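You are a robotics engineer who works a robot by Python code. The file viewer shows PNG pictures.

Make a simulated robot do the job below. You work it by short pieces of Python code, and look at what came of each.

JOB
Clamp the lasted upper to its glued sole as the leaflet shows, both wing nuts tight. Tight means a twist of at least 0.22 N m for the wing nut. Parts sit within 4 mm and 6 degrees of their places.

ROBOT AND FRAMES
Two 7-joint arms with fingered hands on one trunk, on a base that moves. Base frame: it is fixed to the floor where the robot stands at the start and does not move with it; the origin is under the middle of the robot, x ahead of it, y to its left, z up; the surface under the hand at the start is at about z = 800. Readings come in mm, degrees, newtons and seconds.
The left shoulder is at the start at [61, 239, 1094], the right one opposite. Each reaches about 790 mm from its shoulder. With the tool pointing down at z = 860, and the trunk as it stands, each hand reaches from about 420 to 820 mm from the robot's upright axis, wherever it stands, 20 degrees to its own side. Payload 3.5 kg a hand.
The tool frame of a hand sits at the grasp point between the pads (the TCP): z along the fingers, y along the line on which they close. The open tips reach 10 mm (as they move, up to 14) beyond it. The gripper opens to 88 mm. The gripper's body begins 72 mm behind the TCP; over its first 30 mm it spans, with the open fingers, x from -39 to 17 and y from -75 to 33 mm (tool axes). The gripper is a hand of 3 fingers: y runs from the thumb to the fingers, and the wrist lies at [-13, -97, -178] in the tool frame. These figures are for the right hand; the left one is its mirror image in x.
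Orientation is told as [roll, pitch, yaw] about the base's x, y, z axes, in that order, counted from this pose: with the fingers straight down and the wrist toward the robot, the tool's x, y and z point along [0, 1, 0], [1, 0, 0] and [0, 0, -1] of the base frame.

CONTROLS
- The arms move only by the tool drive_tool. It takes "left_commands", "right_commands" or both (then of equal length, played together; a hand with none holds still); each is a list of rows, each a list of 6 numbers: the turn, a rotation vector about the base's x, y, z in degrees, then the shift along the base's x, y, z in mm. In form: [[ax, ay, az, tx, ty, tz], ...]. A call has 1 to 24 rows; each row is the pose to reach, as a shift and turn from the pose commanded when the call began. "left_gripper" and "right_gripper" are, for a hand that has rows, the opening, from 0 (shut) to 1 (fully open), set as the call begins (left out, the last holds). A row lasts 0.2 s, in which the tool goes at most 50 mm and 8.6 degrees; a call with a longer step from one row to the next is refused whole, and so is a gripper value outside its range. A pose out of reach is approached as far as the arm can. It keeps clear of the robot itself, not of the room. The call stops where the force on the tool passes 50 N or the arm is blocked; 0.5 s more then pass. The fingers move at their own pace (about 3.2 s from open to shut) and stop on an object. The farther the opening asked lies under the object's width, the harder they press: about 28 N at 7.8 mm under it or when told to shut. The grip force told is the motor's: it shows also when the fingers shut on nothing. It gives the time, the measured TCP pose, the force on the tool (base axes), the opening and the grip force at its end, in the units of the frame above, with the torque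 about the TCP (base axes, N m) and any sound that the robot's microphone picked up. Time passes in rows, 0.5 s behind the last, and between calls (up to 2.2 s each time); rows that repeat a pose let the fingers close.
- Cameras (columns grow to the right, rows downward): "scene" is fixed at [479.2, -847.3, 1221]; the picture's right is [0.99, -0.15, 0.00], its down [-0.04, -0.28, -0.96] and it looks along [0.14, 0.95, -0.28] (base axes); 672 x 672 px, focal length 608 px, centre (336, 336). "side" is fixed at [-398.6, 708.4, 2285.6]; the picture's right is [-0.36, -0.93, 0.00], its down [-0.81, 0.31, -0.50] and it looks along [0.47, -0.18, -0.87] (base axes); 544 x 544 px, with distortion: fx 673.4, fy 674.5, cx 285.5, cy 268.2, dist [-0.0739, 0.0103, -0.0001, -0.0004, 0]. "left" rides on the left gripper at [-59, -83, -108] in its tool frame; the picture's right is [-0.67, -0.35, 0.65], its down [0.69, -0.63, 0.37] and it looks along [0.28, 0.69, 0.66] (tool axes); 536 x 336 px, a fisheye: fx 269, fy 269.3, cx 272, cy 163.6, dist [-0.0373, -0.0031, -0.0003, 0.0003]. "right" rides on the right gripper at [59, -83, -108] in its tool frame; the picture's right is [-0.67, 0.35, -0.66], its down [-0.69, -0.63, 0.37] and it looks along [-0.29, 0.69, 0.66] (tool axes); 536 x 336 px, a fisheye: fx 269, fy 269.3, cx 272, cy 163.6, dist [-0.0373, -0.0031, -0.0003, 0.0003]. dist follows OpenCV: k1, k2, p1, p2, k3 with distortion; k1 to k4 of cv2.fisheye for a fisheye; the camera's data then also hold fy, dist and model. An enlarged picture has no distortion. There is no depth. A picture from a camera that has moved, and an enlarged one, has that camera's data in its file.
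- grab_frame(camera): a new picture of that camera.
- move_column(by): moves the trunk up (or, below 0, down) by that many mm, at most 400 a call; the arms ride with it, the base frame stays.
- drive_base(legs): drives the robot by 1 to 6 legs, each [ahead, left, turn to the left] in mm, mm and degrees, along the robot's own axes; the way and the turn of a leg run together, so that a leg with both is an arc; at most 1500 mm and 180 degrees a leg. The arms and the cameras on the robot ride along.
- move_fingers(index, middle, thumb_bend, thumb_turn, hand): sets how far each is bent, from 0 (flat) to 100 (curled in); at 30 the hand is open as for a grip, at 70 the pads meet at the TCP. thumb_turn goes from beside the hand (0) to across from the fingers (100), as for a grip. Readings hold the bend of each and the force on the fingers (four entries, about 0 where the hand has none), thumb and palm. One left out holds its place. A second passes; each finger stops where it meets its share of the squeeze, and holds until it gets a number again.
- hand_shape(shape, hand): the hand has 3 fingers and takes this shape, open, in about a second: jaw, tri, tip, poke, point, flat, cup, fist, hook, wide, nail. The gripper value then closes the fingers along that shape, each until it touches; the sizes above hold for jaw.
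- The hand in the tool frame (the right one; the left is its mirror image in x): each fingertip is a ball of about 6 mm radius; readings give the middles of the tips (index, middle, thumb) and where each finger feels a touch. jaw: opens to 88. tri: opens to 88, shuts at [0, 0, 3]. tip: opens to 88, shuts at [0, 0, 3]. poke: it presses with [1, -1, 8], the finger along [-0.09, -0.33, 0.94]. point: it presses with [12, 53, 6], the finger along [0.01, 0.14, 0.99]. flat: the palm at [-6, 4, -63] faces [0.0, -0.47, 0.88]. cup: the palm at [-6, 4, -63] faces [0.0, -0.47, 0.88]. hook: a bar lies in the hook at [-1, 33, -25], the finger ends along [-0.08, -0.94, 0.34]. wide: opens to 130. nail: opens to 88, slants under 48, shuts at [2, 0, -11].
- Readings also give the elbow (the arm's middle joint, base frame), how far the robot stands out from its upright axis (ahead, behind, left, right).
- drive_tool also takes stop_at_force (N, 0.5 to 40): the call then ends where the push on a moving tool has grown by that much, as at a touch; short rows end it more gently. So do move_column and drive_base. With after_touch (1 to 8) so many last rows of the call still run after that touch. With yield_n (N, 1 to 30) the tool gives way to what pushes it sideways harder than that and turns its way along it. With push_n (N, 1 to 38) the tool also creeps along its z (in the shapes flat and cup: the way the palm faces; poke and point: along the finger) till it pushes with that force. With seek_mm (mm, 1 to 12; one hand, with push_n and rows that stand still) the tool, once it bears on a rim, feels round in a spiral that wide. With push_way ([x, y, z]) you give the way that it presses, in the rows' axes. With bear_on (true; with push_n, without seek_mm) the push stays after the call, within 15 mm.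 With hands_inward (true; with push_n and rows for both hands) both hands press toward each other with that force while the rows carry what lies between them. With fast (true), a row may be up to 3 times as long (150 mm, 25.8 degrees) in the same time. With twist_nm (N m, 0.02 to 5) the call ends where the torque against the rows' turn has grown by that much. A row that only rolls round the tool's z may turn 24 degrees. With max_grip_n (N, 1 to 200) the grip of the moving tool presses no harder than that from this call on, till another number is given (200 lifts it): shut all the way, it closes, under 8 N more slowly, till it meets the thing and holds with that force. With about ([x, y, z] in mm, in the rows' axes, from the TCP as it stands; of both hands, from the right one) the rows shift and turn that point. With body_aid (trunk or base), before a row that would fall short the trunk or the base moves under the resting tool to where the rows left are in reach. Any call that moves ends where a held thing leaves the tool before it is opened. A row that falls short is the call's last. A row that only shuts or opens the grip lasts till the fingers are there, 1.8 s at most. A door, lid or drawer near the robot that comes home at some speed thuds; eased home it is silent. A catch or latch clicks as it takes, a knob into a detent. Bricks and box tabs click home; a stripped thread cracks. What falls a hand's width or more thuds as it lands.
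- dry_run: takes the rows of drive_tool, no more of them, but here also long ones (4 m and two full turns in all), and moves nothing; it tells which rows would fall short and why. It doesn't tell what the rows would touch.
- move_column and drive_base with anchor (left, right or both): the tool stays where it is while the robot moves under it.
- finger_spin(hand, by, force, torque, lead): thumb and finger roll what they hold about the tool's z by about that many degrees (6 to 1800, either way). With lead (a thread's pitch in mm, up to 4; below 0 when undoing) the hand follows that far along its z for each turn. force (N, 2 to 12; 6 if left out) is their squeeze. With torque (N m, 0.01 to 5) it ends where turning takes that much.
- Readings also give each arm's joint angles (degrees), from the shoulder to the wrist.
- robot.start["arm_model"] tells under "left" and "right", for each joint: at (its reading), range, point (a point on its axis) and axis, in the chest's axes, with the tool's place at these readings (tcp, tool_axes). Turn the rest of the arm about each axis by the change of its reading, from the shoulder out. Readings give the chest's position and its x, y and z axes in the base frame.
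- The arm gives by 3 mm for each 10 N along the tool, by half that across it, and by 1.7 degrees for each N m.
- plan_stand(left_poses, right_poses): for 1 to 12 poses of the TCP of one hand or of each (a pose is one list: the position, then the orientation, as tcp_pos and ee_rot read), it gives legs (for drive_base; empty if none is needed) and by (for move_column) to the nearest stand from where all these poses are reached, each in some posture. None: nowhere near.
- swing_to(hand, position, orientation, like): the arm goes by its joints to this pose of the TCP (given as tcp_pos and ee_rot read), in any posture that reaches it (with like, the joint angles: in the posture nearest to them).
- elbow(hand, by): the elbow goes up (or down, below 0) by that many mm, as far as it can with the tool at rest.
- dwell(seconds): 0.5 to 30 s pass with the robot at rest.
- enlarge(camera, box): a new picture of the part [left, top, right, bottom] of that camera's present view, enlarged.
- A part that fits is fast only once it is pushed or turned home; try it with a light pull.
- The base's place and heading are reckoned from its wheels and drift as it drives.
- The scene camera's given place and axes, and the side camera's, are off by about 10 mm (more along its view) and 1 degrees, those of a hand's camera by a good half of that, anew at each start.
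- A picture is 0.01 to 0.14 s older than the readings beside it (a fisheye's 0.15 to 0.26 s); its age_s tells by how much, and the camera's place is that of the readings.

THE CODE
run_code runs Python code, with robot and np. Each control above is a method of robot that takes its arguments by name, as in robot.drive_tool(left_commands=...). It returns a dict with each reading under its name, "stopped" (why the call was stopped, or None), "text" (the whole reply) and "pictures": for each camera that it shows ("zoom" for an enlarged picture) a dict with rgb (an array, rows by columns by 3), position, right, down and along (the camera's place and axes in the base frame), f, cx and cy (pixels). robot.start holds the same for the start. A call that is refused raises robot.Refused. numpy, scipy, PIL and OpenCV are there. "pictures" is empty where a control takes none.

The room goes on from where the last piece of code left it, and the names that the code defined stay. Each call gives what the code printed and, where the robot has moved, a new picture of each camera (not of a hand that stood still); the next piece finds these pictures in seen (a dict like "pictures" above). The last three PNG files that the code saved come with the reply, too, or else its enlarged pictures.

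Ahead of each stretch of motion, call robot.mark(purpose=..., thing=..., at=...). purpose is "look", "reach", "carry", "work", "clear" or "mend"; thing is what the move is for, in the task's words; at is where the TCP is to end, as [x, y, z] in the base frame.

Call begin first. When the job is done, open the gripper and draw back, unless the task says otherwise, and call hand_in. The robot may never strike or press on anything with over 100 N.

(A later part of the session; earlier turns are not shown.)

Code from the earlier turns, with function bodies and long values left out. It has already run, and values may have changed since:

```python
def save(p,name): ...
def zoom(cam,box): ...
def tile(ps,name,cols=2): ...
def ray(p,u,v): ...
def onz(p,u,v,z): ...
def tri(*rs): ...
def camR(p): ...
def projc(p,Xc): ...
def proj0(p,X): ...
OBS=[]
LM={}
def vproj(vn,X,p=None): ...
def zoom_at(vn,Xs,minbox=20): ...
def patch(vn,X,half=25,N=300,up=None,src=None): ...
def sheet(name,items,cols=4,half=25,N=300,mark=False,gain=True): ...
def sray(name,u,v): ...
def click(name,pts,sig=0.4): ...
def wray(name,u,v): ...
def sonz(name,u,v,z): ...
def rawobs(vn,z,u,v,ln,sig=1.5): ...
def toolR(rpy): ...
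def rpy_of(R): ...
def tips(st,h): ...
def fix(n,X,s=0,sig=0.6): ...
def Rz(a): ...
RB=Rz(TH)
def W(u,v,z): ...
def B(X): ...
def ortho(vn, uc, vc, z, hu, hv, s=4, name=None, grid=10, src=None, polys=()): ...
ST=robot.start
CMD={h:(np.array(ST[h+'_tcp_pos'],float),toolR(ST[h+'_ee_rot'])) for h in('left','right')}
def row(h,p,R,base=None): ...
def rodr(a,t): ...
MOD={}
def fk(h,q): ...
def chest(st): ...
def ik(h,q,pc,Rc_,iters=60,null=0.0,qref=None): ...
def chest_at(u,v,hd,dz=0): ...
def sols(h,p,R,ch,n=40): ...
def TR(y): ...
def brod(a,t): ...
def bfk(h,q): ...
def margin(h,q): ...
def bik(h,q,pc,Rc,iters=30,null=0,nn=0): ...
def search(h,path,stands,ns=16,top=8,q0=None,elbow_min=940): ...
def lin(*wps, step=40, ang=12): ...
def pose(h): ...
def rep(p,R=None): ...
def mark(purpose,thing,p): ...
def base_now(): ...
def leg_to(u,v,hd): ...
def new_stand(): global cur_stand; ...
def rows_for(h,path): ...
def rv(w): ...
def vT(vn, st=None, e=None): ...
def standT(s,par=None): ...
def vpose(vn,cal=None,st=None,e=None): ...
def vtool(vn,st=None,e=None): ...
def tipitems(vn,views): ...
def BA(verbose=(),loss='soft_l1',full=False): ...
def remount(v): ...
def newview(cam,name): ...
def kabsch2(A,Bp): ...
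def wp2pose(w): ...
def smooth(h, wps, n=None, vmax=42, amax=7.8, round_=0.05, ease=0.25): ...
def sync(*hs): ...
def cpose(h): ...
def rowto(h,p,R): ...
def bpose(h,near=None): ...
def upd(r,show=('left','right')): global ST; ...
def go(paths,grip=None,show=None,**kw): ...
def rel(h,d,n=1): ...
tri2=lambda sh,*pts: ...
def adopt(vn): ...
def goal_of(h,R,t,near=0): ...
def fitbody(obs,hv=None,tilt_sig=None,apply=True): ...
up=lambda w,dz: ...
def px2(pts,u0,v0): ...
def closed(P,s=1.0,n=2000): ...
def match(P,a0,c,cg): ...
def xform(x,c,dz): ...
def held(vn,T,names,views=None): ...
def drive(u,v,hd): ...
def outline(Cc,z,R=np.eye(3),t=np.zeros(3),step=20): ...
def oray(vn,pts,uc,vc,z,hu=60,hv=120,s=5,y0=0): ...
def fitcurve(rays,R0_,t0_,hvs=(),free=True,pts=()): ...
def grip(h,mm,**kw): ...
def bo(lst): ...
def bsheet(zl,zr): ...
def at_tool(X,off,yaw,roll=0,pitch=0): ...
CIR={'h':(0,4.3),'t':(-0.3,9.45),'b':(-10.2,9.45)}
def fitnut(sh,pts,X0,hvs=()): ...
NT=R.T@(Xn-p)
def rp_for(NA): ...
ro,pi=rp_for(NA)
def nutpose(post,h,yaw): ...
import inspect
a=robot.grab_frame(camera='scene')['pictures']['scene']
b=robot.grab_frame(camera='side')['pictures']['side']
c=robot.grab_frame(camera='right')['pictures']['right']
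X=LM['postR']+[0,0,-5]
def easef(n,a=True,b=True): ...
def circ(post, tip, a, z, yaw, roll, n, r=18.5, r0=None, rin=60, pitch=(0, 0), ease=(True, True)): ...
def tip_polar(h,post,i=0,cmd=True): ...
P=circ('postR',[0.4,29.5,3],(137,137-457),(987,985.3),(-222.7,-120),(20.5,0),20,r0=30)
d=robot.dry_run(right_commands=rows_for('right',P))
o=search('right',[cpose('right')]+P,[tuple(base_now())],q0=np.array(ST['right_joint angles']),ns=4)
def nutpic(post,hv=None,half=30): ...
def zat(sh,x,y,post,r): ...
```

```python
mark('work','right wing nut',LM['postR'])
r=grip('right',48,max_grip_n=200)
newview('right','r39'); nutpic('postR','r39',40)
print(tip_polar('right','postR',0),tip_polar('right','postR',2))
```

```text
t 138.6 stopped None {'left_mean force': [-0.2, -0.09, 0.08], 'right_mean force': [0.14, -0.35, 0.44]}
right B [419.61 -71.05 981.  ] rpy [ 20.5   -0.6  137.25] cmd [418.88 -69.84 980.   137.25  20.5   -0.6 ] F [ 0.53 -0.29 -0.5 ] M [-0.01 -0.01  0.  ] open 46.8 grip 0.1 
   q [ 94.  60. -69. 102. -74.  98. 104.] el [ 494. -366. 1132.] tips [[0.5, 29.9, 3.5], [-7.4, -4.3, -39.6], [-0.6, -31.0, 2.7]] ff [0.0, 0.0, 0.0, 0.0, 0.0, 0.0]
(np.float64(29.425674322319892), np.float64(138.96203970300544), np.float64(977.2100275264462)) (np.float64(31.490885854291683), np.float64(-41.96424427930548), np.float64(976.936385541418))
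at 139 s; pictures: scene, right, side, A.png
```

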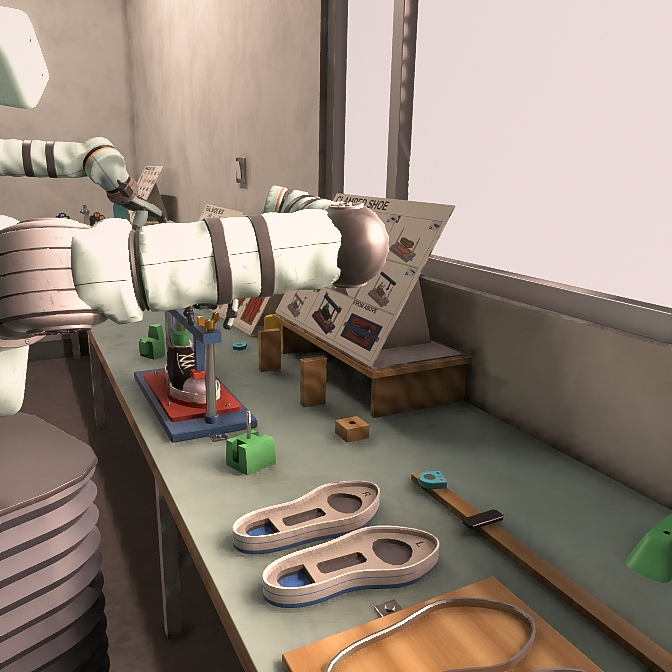

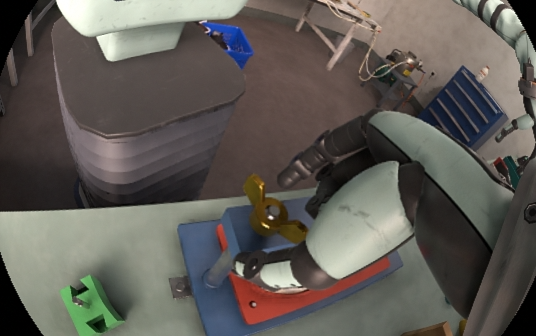

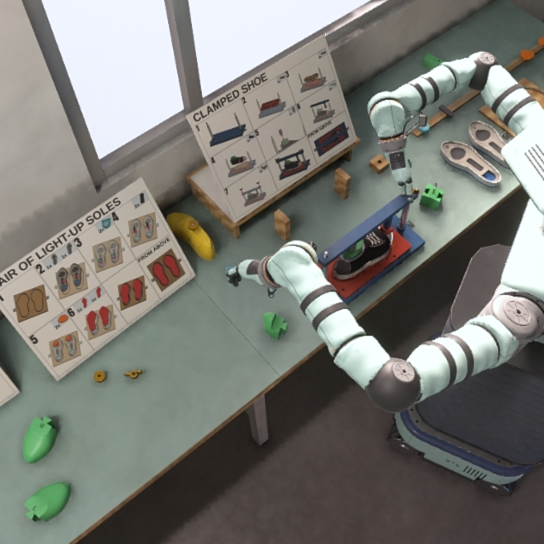

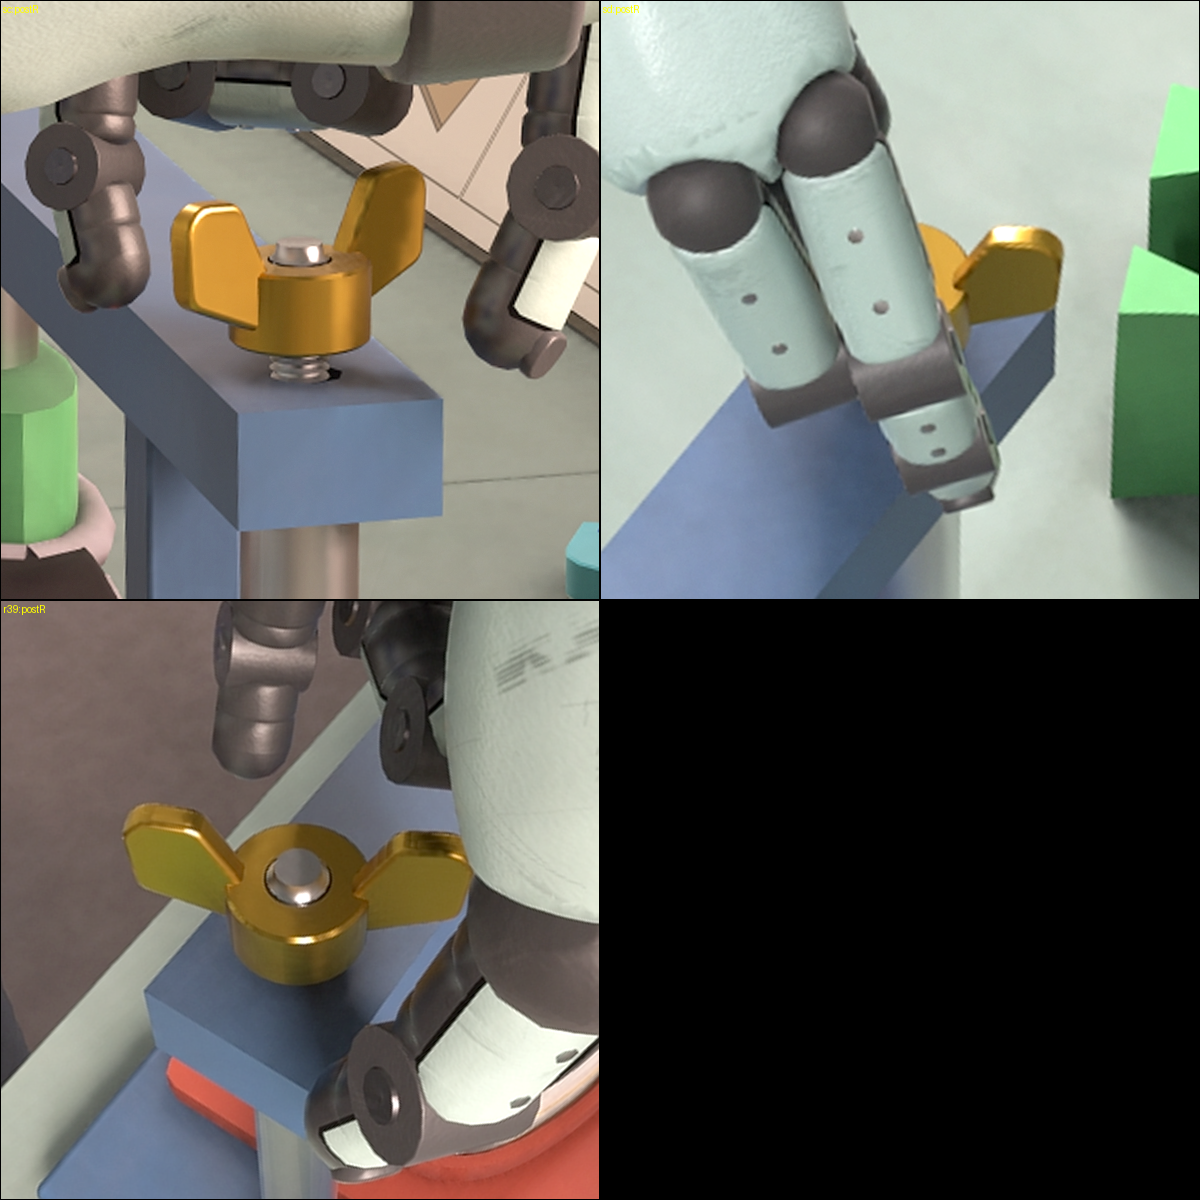

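```python
it=tipitems('r39',['sc']); print([i[:2] for i in it])
```

```text
[('sc', 'r39i'), ('sc', 'r39m'), ('sc', 'r39t')]
at 139 s; pictures: none, as the robot has not moved
```

```python
click('A',[(112,269,'r39i'),(507,323,'r39t'),(298,866,'postR')],0.3)
BA(['postR','r39i','r39t'])
p,R=vtool('r39'); print(B(p),rpy_of(RB.T@R),bpose('right'))
sheet('A',[('sc','r39i'),('sc','r39t'),('r39','postR'),('r39','r39i'),('sd','r39i')],half=15,N=300,cols=3,mark=True)
```

```text
cost 62.3 obs 149 bad [('sc', 'L1m', 1.4), ('sd', 'L1i', 1.3), ('sc', 'l2t', 1.9), ('sc', 'r39t', 1.6)]
stand 2 [-2.52  0.86] -0.53
r32 err [ 0.  0. -0.] [ 1.4  -0.49  0.47]
r39 err [ 0.01  0.01 -0.03] [-0.35  0.46 -0.07]
postR [417.95 -70.14 985.21] sc:0.0 sd:0.0 l0:0.0 r0:0.1 r2:0.0 r39:0.2
r39i [396.26 -51.4  978.14] sc:0.6
r39t [441.84 -91.81 977.85] sc:1.6
[419.37 -70.49 980.93] [ 20.5   -0.62 137.21] [418.99 -69.74 980.   137.24  20.5   -0.6 ]
at 139 s; pictures: A.png
```

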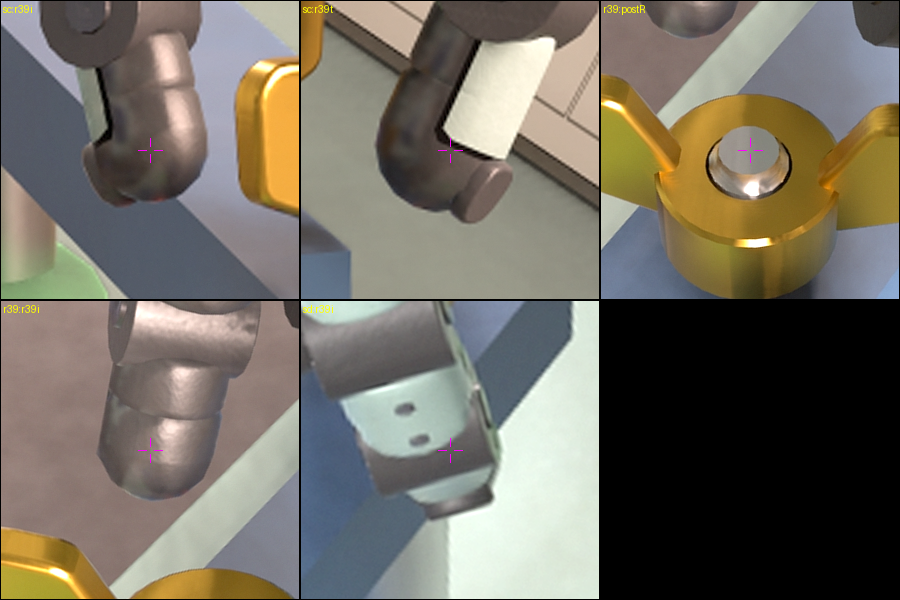

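```python
OBS[:]=[o for o in OBS if o['lm']!='r39t']
CMD['right']=rep(*wp2pose([419.1,-70.2,980.7,137.24,20.5,-0.6]))
def circ(h,post,a1,z,yaw1,roll1,n,r=18.5,rin=60,ease=(True,True),fi=0,near=None):
    # the fingertip circles the stud by a1 degrees from where it stands
    c=B(LM[post]); out=[]; tip=np.array(TIPO[h]); w=bpose(h,yaw1 if near is None else near)
    p,R=cpose(h); X=B(p+R@tip); d=X-c; r0=np.hypot(*d[:2]); a0=np.degrees(np.arctan2(d[1],d[0])); z0=X[2]
    for f in easef(n,*ease):
        an=a0+a1*f; g=(1-min(abs(a1*f)/rin,1))**1.5; rr=r+(r0-r)*g; zz=z[0]+(z[1]-z[0])*f+(z0-z[0])*g
        X=W(c[0]+rr*np.cos(np.radians(an)),c[1]+rr*np.sin(np.radians(an)),zz)
        out.append(wp2pose(at_tool(X,tip,w[3]+(yaw1-w[3])*f,w[4]+(roll1-w[4])*f,w[5]*(1-f))))
    return out
TIPO={'right':[0.5,29.9,3.5]}
P=circ('right','postR',-460,(987.8,985.8),-120,8,20,near=-222)
for p,R in P[:5]+P[-2:]: print(B(p+R@np.array(TIPO['right']))-B(LM['postR']), B(p+R@np.array([-0.6,-31,2.7]))-B(LM['postR']))
mark('work','right wing nut',P[-1][0])
r=go({'right':P},stop_at_force=6)
newview('right','r40'); nutpic('postR','r40',40)
print(tip_polar('right','postR',0),ST.get('right_touch'))
```

```text
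[-16.72  20.59  -4.96] [ 30.43 -17.98  -5.22]
[-7.76 21.06 -1.22] [ 42.09 -13.95  -1.44]
[ 1.61 18.76  2.05] [ 54.65 -11.2    1.88]
[ 9.26 16.01  2.25] [64.98 -8.62  2.13]
[15.19 10.56  2.14] [73.04 -8.51  2.07]
[12.09 14.    0.63] [43.57 66.15  1.25]
[14.35 11.68  0.59] [43.76 65.02  1.23]
t 145.6 stopped None {'right_touch': [[4.3, 32.9, -0.9], None, None]}
right B [446.35 -29.71 988.6 ] rpy [   8.3     0.   -119.86] cmd [ 446.4   -32.08  989.2  -120.      8.      0.  ] F [-1.21  2.01 -0.1 ] M [ 0.02  0.02 -0.08] open 45.3 grip 0.1 
   q [ 125.   34. -100.   86. -100.  138.  -16.] el [ 454. -205. 1234.] tips [[0.3, 27.8, 2.9], [-7.4, -4.3, -39.6], [0.4, -30.5, 1.9]] ff [2.0, 0.0, 0.1, 0.0, 0.0, 0.0]
(np.float64(20.387047325763092), np.float64(41.975151612101534), np.float64(986.3663262210529)) [[4.3, 32.9, -0.9], None, None]
at 146 s; pictures: scene, right, side, A.png
```

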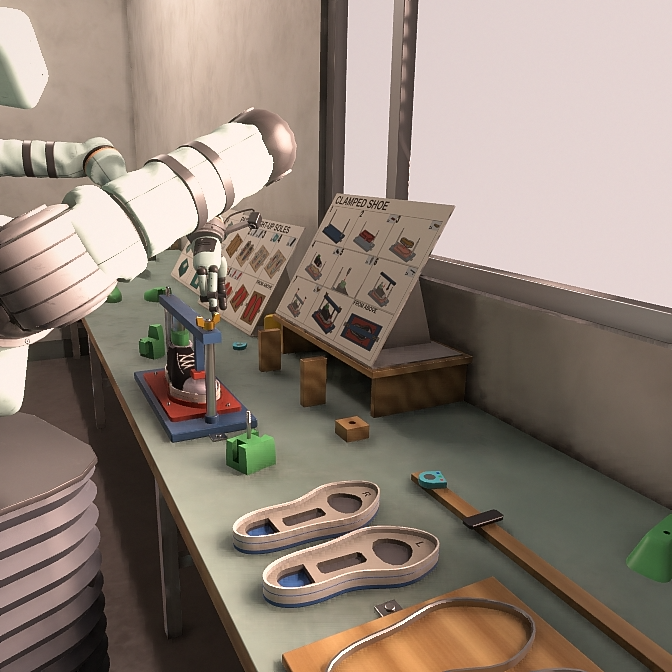

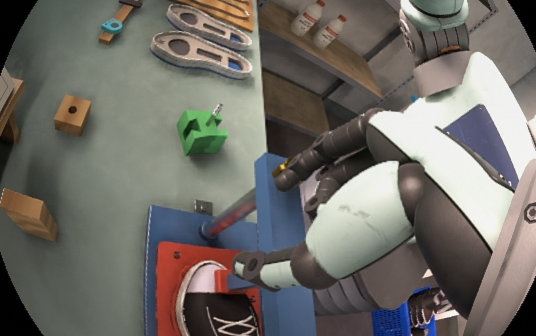

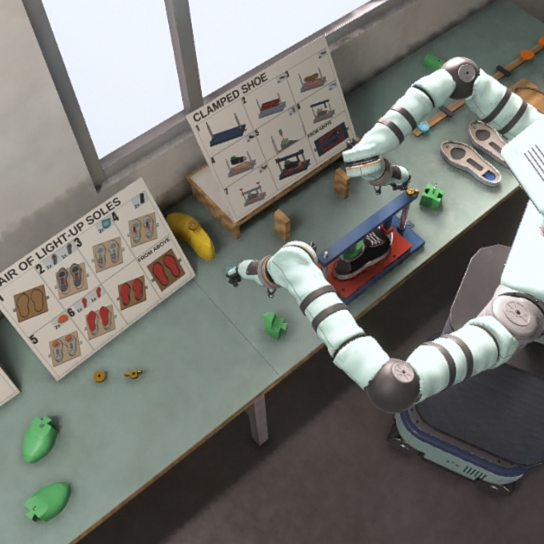

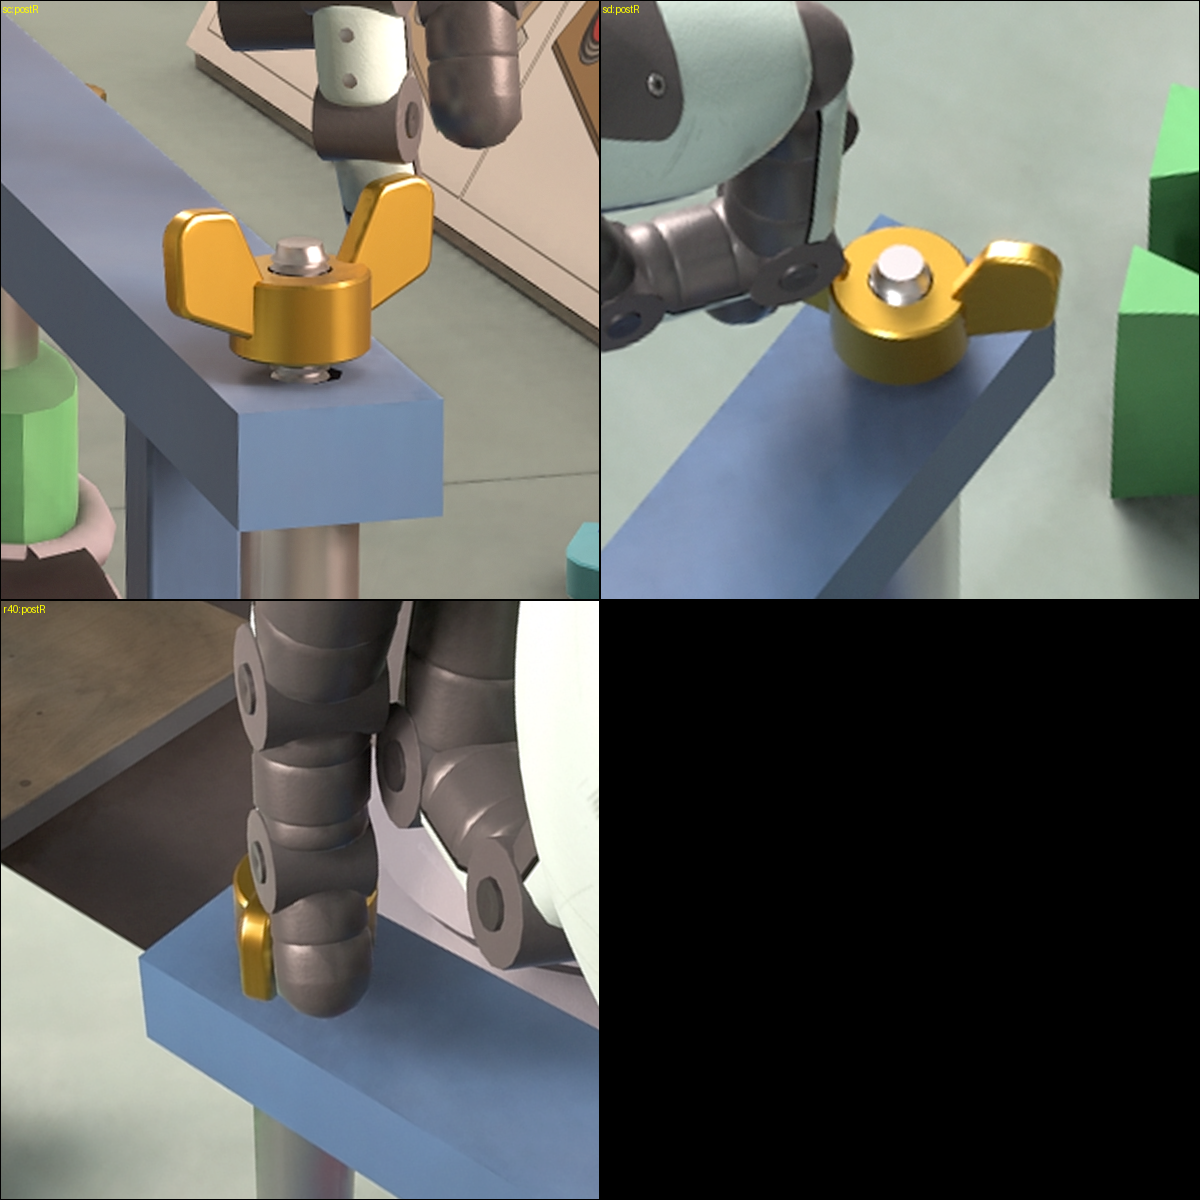

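```python
print(zat('A',300,363.5,'postR',9.45),zat('A',300,287,'postR',9.45))
def wing(sh,pts,post,z):
    out=[]
    for x,y in pts:
        o,d=wray(sh,x,y); X=B(o+d*(z-o[2])/d[2])-B(LM[post]); out.append(X)
    d=out[0]-out[1]; return np.degrees(np.arctan2(d[1],d[0])),out
print(tri2('A',(200,212),(1025,244)))
tipitems('r40',['sc'])
click('A',[(442,398,'bRf'),(238,413,'bRn'),(884,214,'bRf'),(1055,311,'bRn'),(141,957,'bRf')],0.3)
click('A',[(474,108,'r40t')],0.8)
BA(['bRf','bRn','r40t'])
p,R=vtool('r40'); print(B(p),rpy_of(RB.T@R),bpose('right'))
sheet('B',[('sc','r40i'),('sc','r40t'),('r40','postR'),('r40','r40i'),('sd','r40i'),('r40','x',p+R@np.array(TIPO['right']))],half=15,N=300,cols=3,mark=True)
```

```text
970.9737175126094 981.4191422465573
(array([405.62,  59.1 , 992.05]), [0.22, 0.22])
cost 55.0 obs 154 bad [('sc', 'L1m', 1.4), ('sc', 'l2t', 1.9)]
stand 2 [-2.48  0.5 ] -0.51
r39 err [-0. -0. -0.] [0.17 0.32 0.23]
r40 err [-0.01  0.    0.  ] [-0.04 -0.95 -0.13]
bRf [432.21 -87.94 967.28] sc:0.1 sd:0.1 r40:0.1
bRn [404.36 -86.88 966.88] sc:0.4 sd:0.4
r40t [461.94  -4.74 986.64] sc:0.3
[446.18 -30.87 988.47] [   8.3    -0.01 -119.84] [ 446.29  -32.29  989.2  -119.98    8.      0.  ]
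at 146 s; pictures: B.png
```

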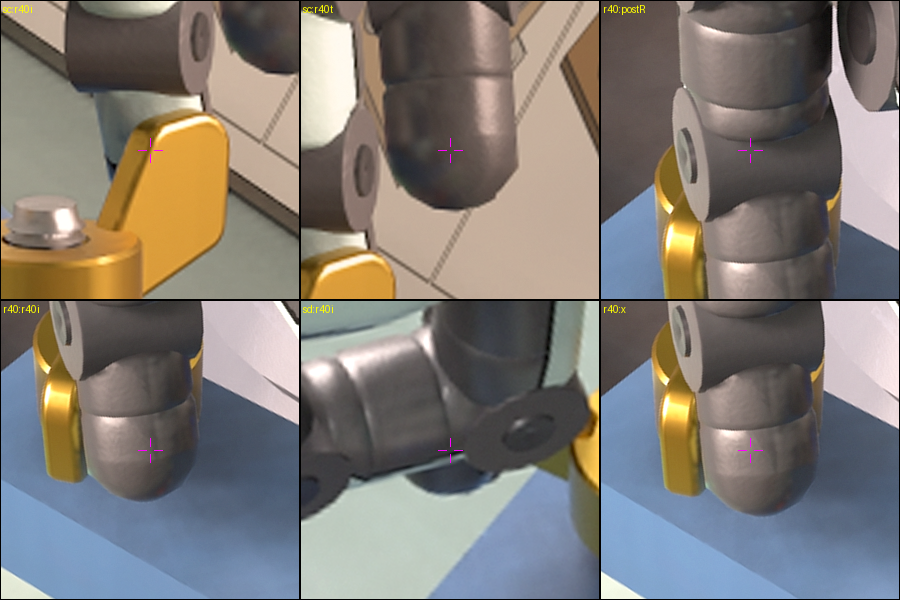

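```python
CMD['right']=rep(*wp2pose([446.3,-31.2,988.6,-119.98,8,0]))
TIPO={'right':[0.4,29.4,3.3]}
P=circ('right','postR',-720,(986.0,983.5),-105,3,24,r=18.5)
mark('work','right wing nut',P[-1][0])
r=go({'right':P})
newview('right','r41'); nutpic('postR','r41',40)
print(tip_polar('right','postR',0),ST.get('right_touch'))
```

```text
t 151.2 stopped None {'right_touch': [[3.6, 33.4, -2.4], None, None]}
right B [438.27 -28.14 987.3 ] rpy [   3.1     0.1  -105.24] cmd [ 438.74  -29.15  986.77 -105.      3.      0.  ] F [-1.54  1.06  1.1 ] M [-0.02 -0.02 -0.05] open 43.8 grip 0.0 
   q [ 127.   34. -101.   90. -100.  135.  -28.] el [ 448. -206. 1246.] tips [[0.3, 26.9, 2.8], [-7.4, -4.3, -39.6], [0.4, -30.5, 1.9]] ff [2.1, 0.1, 0.0, 0.0, 0.0, 0.1]
(np.float64(20.5819968794138), np.float64(46.150364774523915), np.float64(983.994081171753)) [[3.6, 33.4, -2.4], None, None]
at 152 s; pictures: scene, right, side, A.png
```

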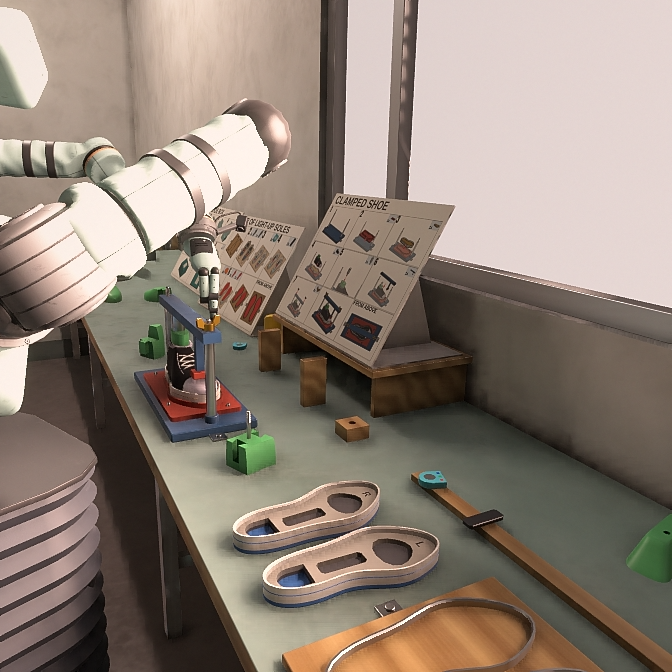

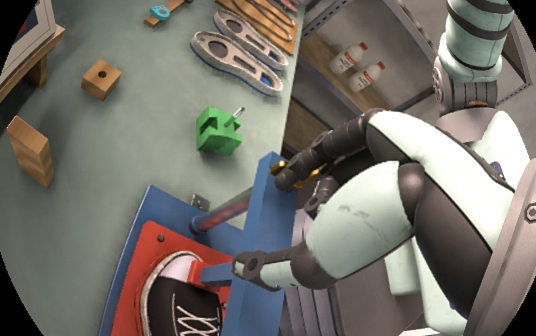

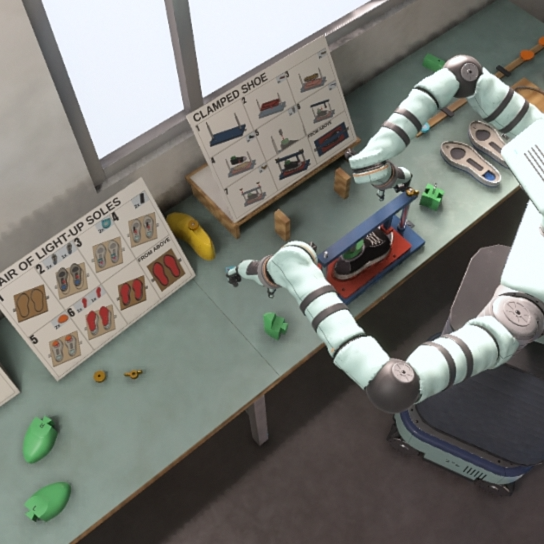

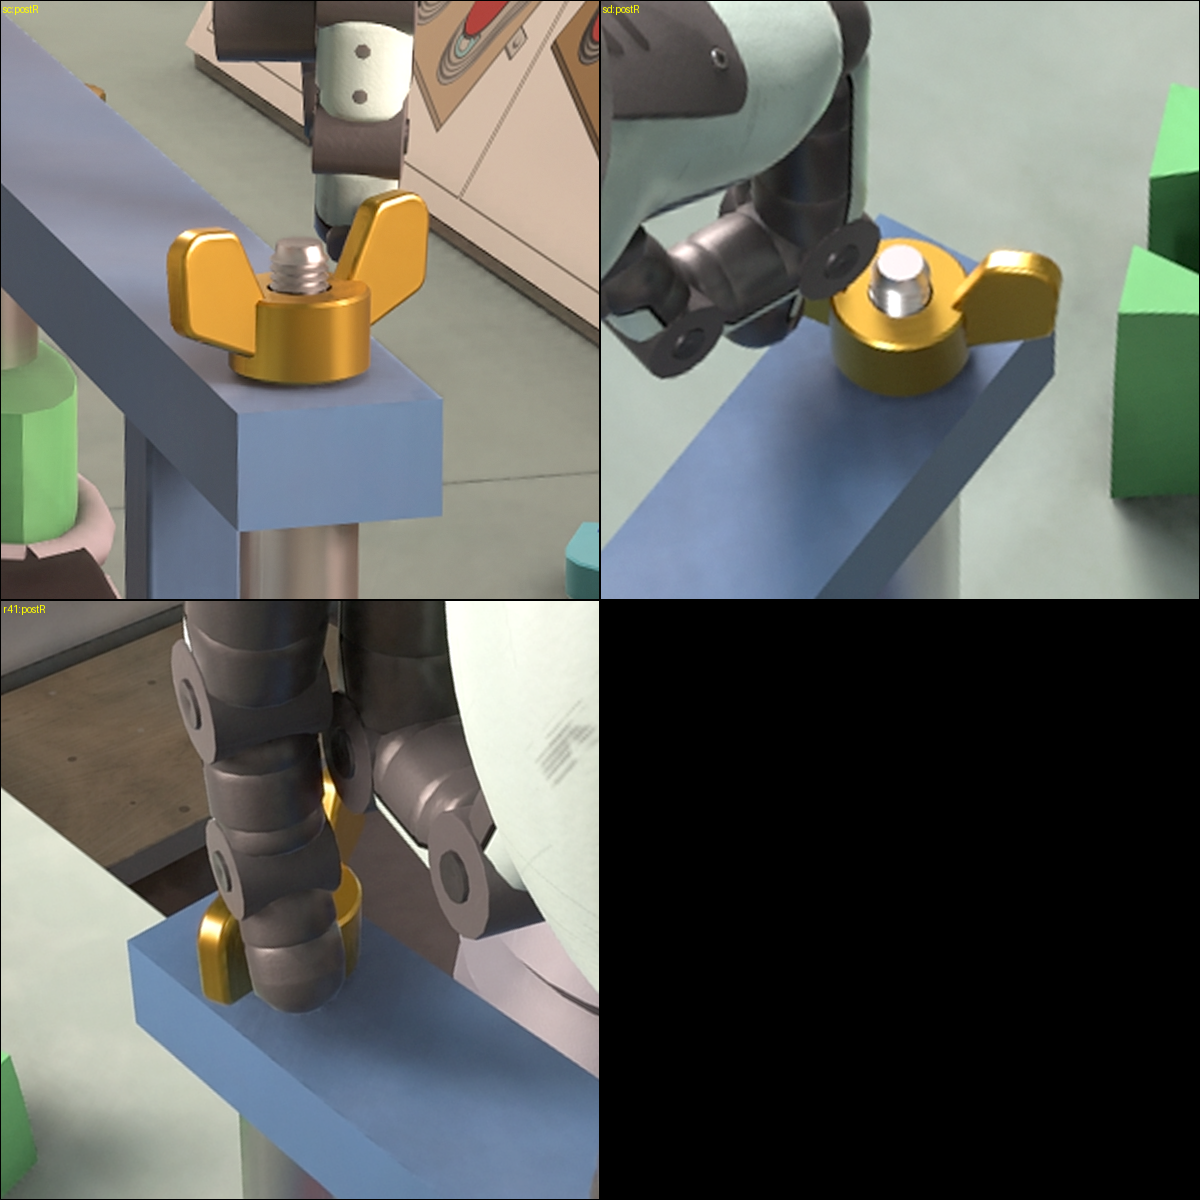

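```python
print(zat('A',300,382,'postR',9.45),zat('A',300,305,'postR',9.45), B(tri2('A',(203,231),(1027,254))[0])-B(LM['postR']))
w=bpose('right'); ey=np.array([np.cos(np.radians(w[3])),np.sin(np.radians(w[3])),0,0,0,0]); ez=np.array([0,0,1,0,0,0.])
hop=[wp2pose(w+ey*s+ez*z) for s,z in [(-2,3),(-3,9),(2,14),(14,15),(28,13.5),(40,7),(50,0.5)]]
save=CMD['right']; CMD['right']=hop[-1]; TIPO={'right':[0,-30.2,2.3]}
p,R=hop[-1]; d=B(p+R@np.array(TIPO['right']))-B(LM['postR']); a0=np.degrees(np.arctan2(d[1],d[0])); print(d,a0)
C=circ('right','postR',(39-280)-a0,(983.8,982.3),-105,0,11,r=18.8,ease=(False,True),rin=35)
CMD['right']=save; P=hop+C
for p,R in P: print(B(p+R@np.array([0.4,29.5,3.3]))-B(LM['postR']), B(p+R@np.array(TIPO['right']))-B(LM['postR']))
print(robot.dry_run(right_commands=rows_for('right',P))['text'][:100])
```

```text
968.4533771259275 978.9809400371078 [-15.26  -7.46   4.3 ]
[15.78 21.79 -0.25] 54.08002210225027
[14.22 14.23  1.28] [29.24 72.01  2.25]
[14.48 15.2   7.28] [29.5  72.98  8.25]
[13.19 10.37 12.28] [28.2  68.15 13.25]
[10.08 -1.22 13.28] [25.1  56.56 14.25]
[  6.46 -14.75  11.78] [21.48 43.04 12.75]
[  3.35 -26.34   5.28] [18.37 31.44  6.25]
[  0.77 -36.    -1.22] [15.78 21.79 -0.25]
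[  1.99 -49.77  -2.47] [17.47  7.89 -1.49]
[  3.3  -59.23  -2.7 ] [18.74 -1.56 -1.72]
[  0.22 -68.15  -2.85] [ 15.62 -10.47  -1.87]
[ -6.78 -74.43  -3.  ] [  8.56 -16.74  -2.01]
[-15.95 -76.5   -3.15] [ -0.65 -18.79  -2.16]
[-24.95 -73.83  -3.3 ] [ -9.7  -16.11  -2.31]
[-31.51 -67.1   -3.45] [-16.3   -9.36  -2.46]
[-33.96 -58.01  -3.6 ] [-18.8   -0.26  -2.61]
[-31.68 -48.85  -3.75] [-16.56   8.9   -2.75]
[-27.15 -43.35  -3.86] [-12.07  14.42  -2.86]
[-23.98 -41.22  -3.92] [-8.91 16.55 -2.92]
every row is in reach
right fingertips at the last pose, as now bent (base frame): [[410.0, 26.0, 98
at 152 s; pictures: scene, side
```

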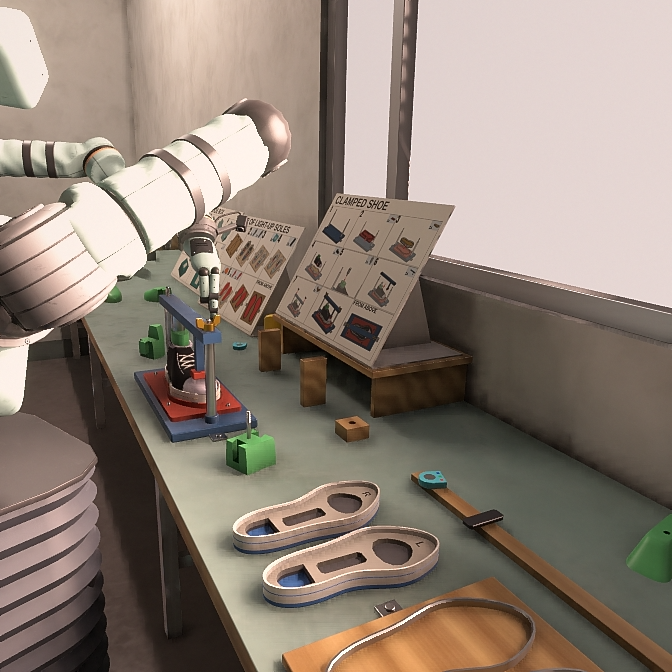

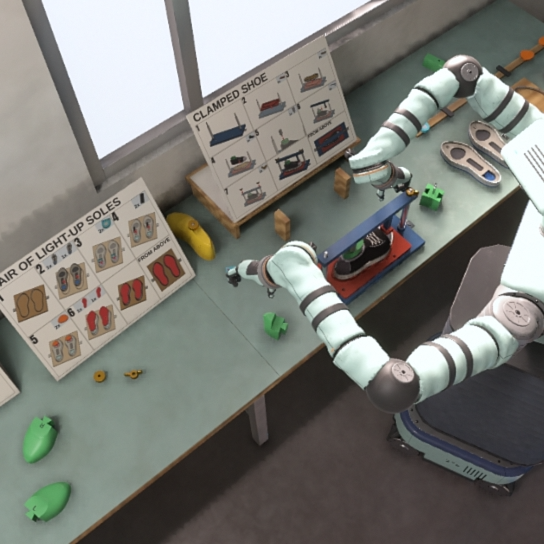

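```python
mark('work','right wing nut',P[-1][0])
r=go({'right':P})
newview('right','r42'); nutpic('postR','r42',40)
print(tip_polar('right','postR',2),ST.get('right_touch'),ST['right_bend'])
```

```text
t 156.1 stopped None {'right_touch': [None, None, [1.9, -35.0, -2.5]]}
right B [398.68 -84.62 985.1 ] rpy [   0.4     0.2  -104.64] cmd [ 401.22  -82.71  984.6  -105.      0.      0.  ] F [-2.32 -0.89 -0.1 ] M [-0.02  0.04  0.06] open 49.2 grip 0.0 
   q [123.  44. -94. 108. -98. 132. -17.] el [ 467. -259. 1239.] tips [[-0.2, 30.9, 2.8], [-7.4, -4.3, -39.6], [-2.4, -30.6, 1.7]] ff [0.0, 0.0, 0.0, 0.0, 2.7, 0.0]
(np.float64(20.789278059405362), np.float64(122.36129487013142), np.float64(982.8999999999999)) [None, None, [1.9, -35.0, -2.5]] [47.0, 93.0, 47.0, 100.0]
at 157 s; pictures: scene, right, side, A.png
```

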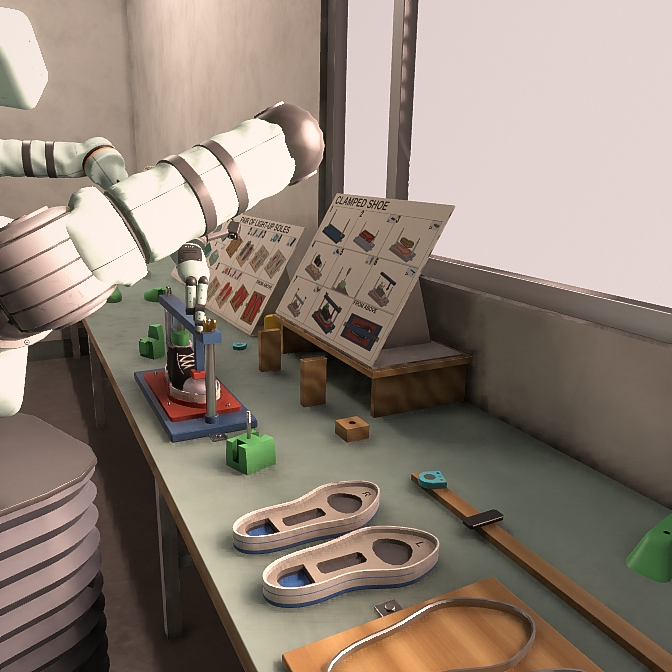

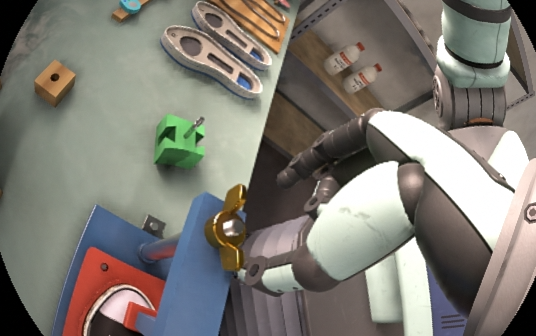

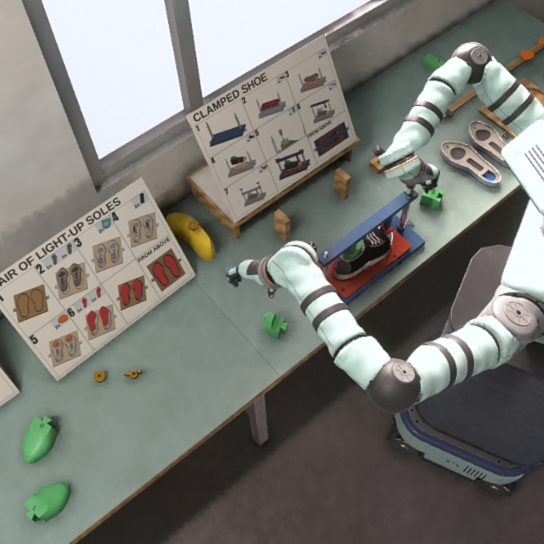

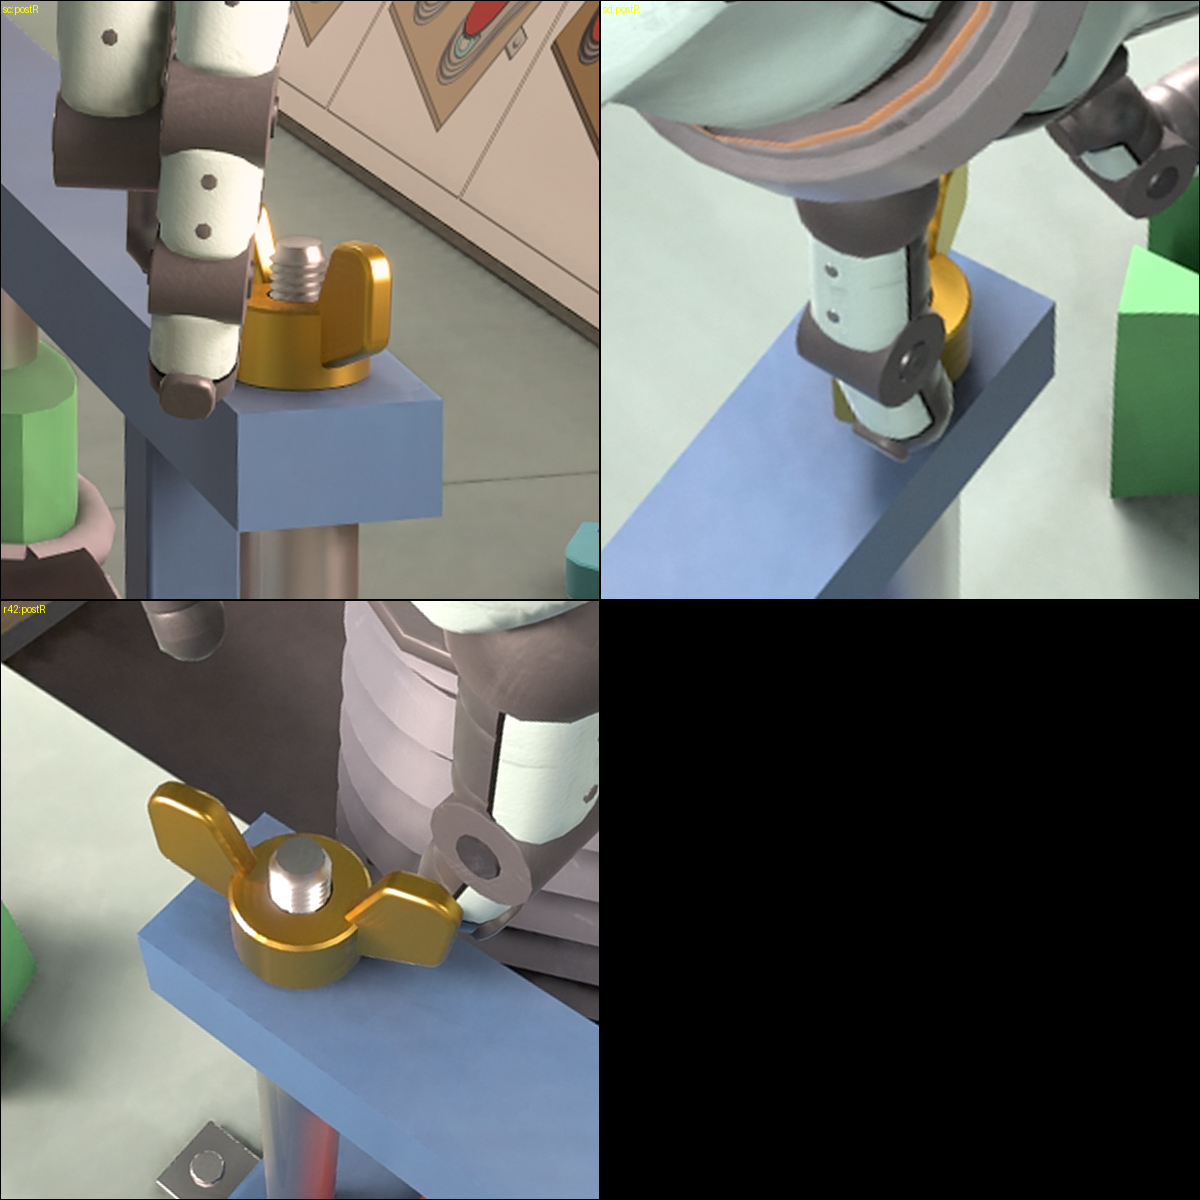

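```python
print(zat('A',300,389,'postR',9.45))
click('A',[(300,855,'postR'),(138,937,'bRf'),(266,813,'bRn')],0.3)
BA(['postR','bRf','bRn'])
p,R=vtool('r42'); print(B(p),rpy_of(RB.T@R),bpose('right'))
print(wing('A',[(418,884),(185,797)],'postR',987.3))
d=B(p+R@np.array(ST['right_fingertips'][2]))-B(LM['postR']); print(d,np.hypot(*d[:2]))
```

```text
967.4934107446361
cost 58.7 obs 157 bad [('sc', 'L1m', 1.4), ('sc', 'l2t', 1.9)]
stand 2 [-2.52  0.67] -0.52
r40 err [-0.01  0.    0.  ] [ 0.05 -0.75 -0.19]
r42 err [-0.   -0.   -0.02] [ 0.2   0.3  -1.01]
postR [417.92 -70.08 985.33] sc:0.1 sd:0.1 l0:0.0 r0:0.1 r2:0.0 r39:0.1 r42:0.2
bRf [432.38 -87.63 967.21] sc:0.1 sd:0.5 r40:0.0 r42:0.4
bRn [404.38 -87.25 967.09] sc:0.3 sd:0.7 r42:0.3
[398.91 -84.22 984.09] [   0.4     0.2  -104.67] [ 401.26  -82.61  984.6  -105.01    0.      0.  ]
(np.float64(103.84618227555748), [array([-4.76, 14.73,  1.97]), array([  2.94, -16.51,   1.97])])
[-13.56  16.08  -2.85] 21.0312985924908
at 157 s; pictures: none, as the robot has not moved
```

```python
P=circ('right','postR',-170,(981.5,981.0),-100,0,14,r=18.5,rin=50)
mark('work','right wing nut',P[-1][0])
r=go({'right':P},stop_at_force=6)
newview('right','r43'); nutpic('postR','r43',40)
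print(tip_polar('right','postR',2),ST.get('right_touch'),ST['right_bend'])
```

```text
t 158.2 stopped stopped in row 6 (right hand): the force on the tool changed by as much as was asked; the commanded pose now lies on the row's line, as far along as the tool got {'right_touch': [None, None, [4.2, -30.4, -0.4]], 'stopped in row 6 (right hand)': "the force on the tool changed by as much as was asked; the commanded pose now lies on the row's line, as far along as the tool got"}
right B [409.92 -79.6  983.4 ] rpy [   0.1    -0.1  -102.65] cmd [ 409.92  -79.6   983.4  -102.65    0.1    -0.1 ] F [-8.02 -1.45 -0.9 ] M [-0.03 -0.01  0.24] open 47.6 grip 0.1 
   q [124.  44. -96. 106. -99. 132. -22.] el [ 466. -253. 1241.] tips [[-0.2, 30.9, 2.8], [-7.4, -4.3, -39.6], [-1.0, -29.9, 2.6]] ff [0.0, 0.1, 0.0, 0.0, 7.6, 0.1]
(np.float64(20.014406540641478), np.float64(96.94181538732062), np.float64(980.7460772761968)) [None, None, [4.2, -30.4, -0.4]] [47.0, 93.0, 50.0, 100.0]
at 158 s; pictures: scene, right, side, A.png
```

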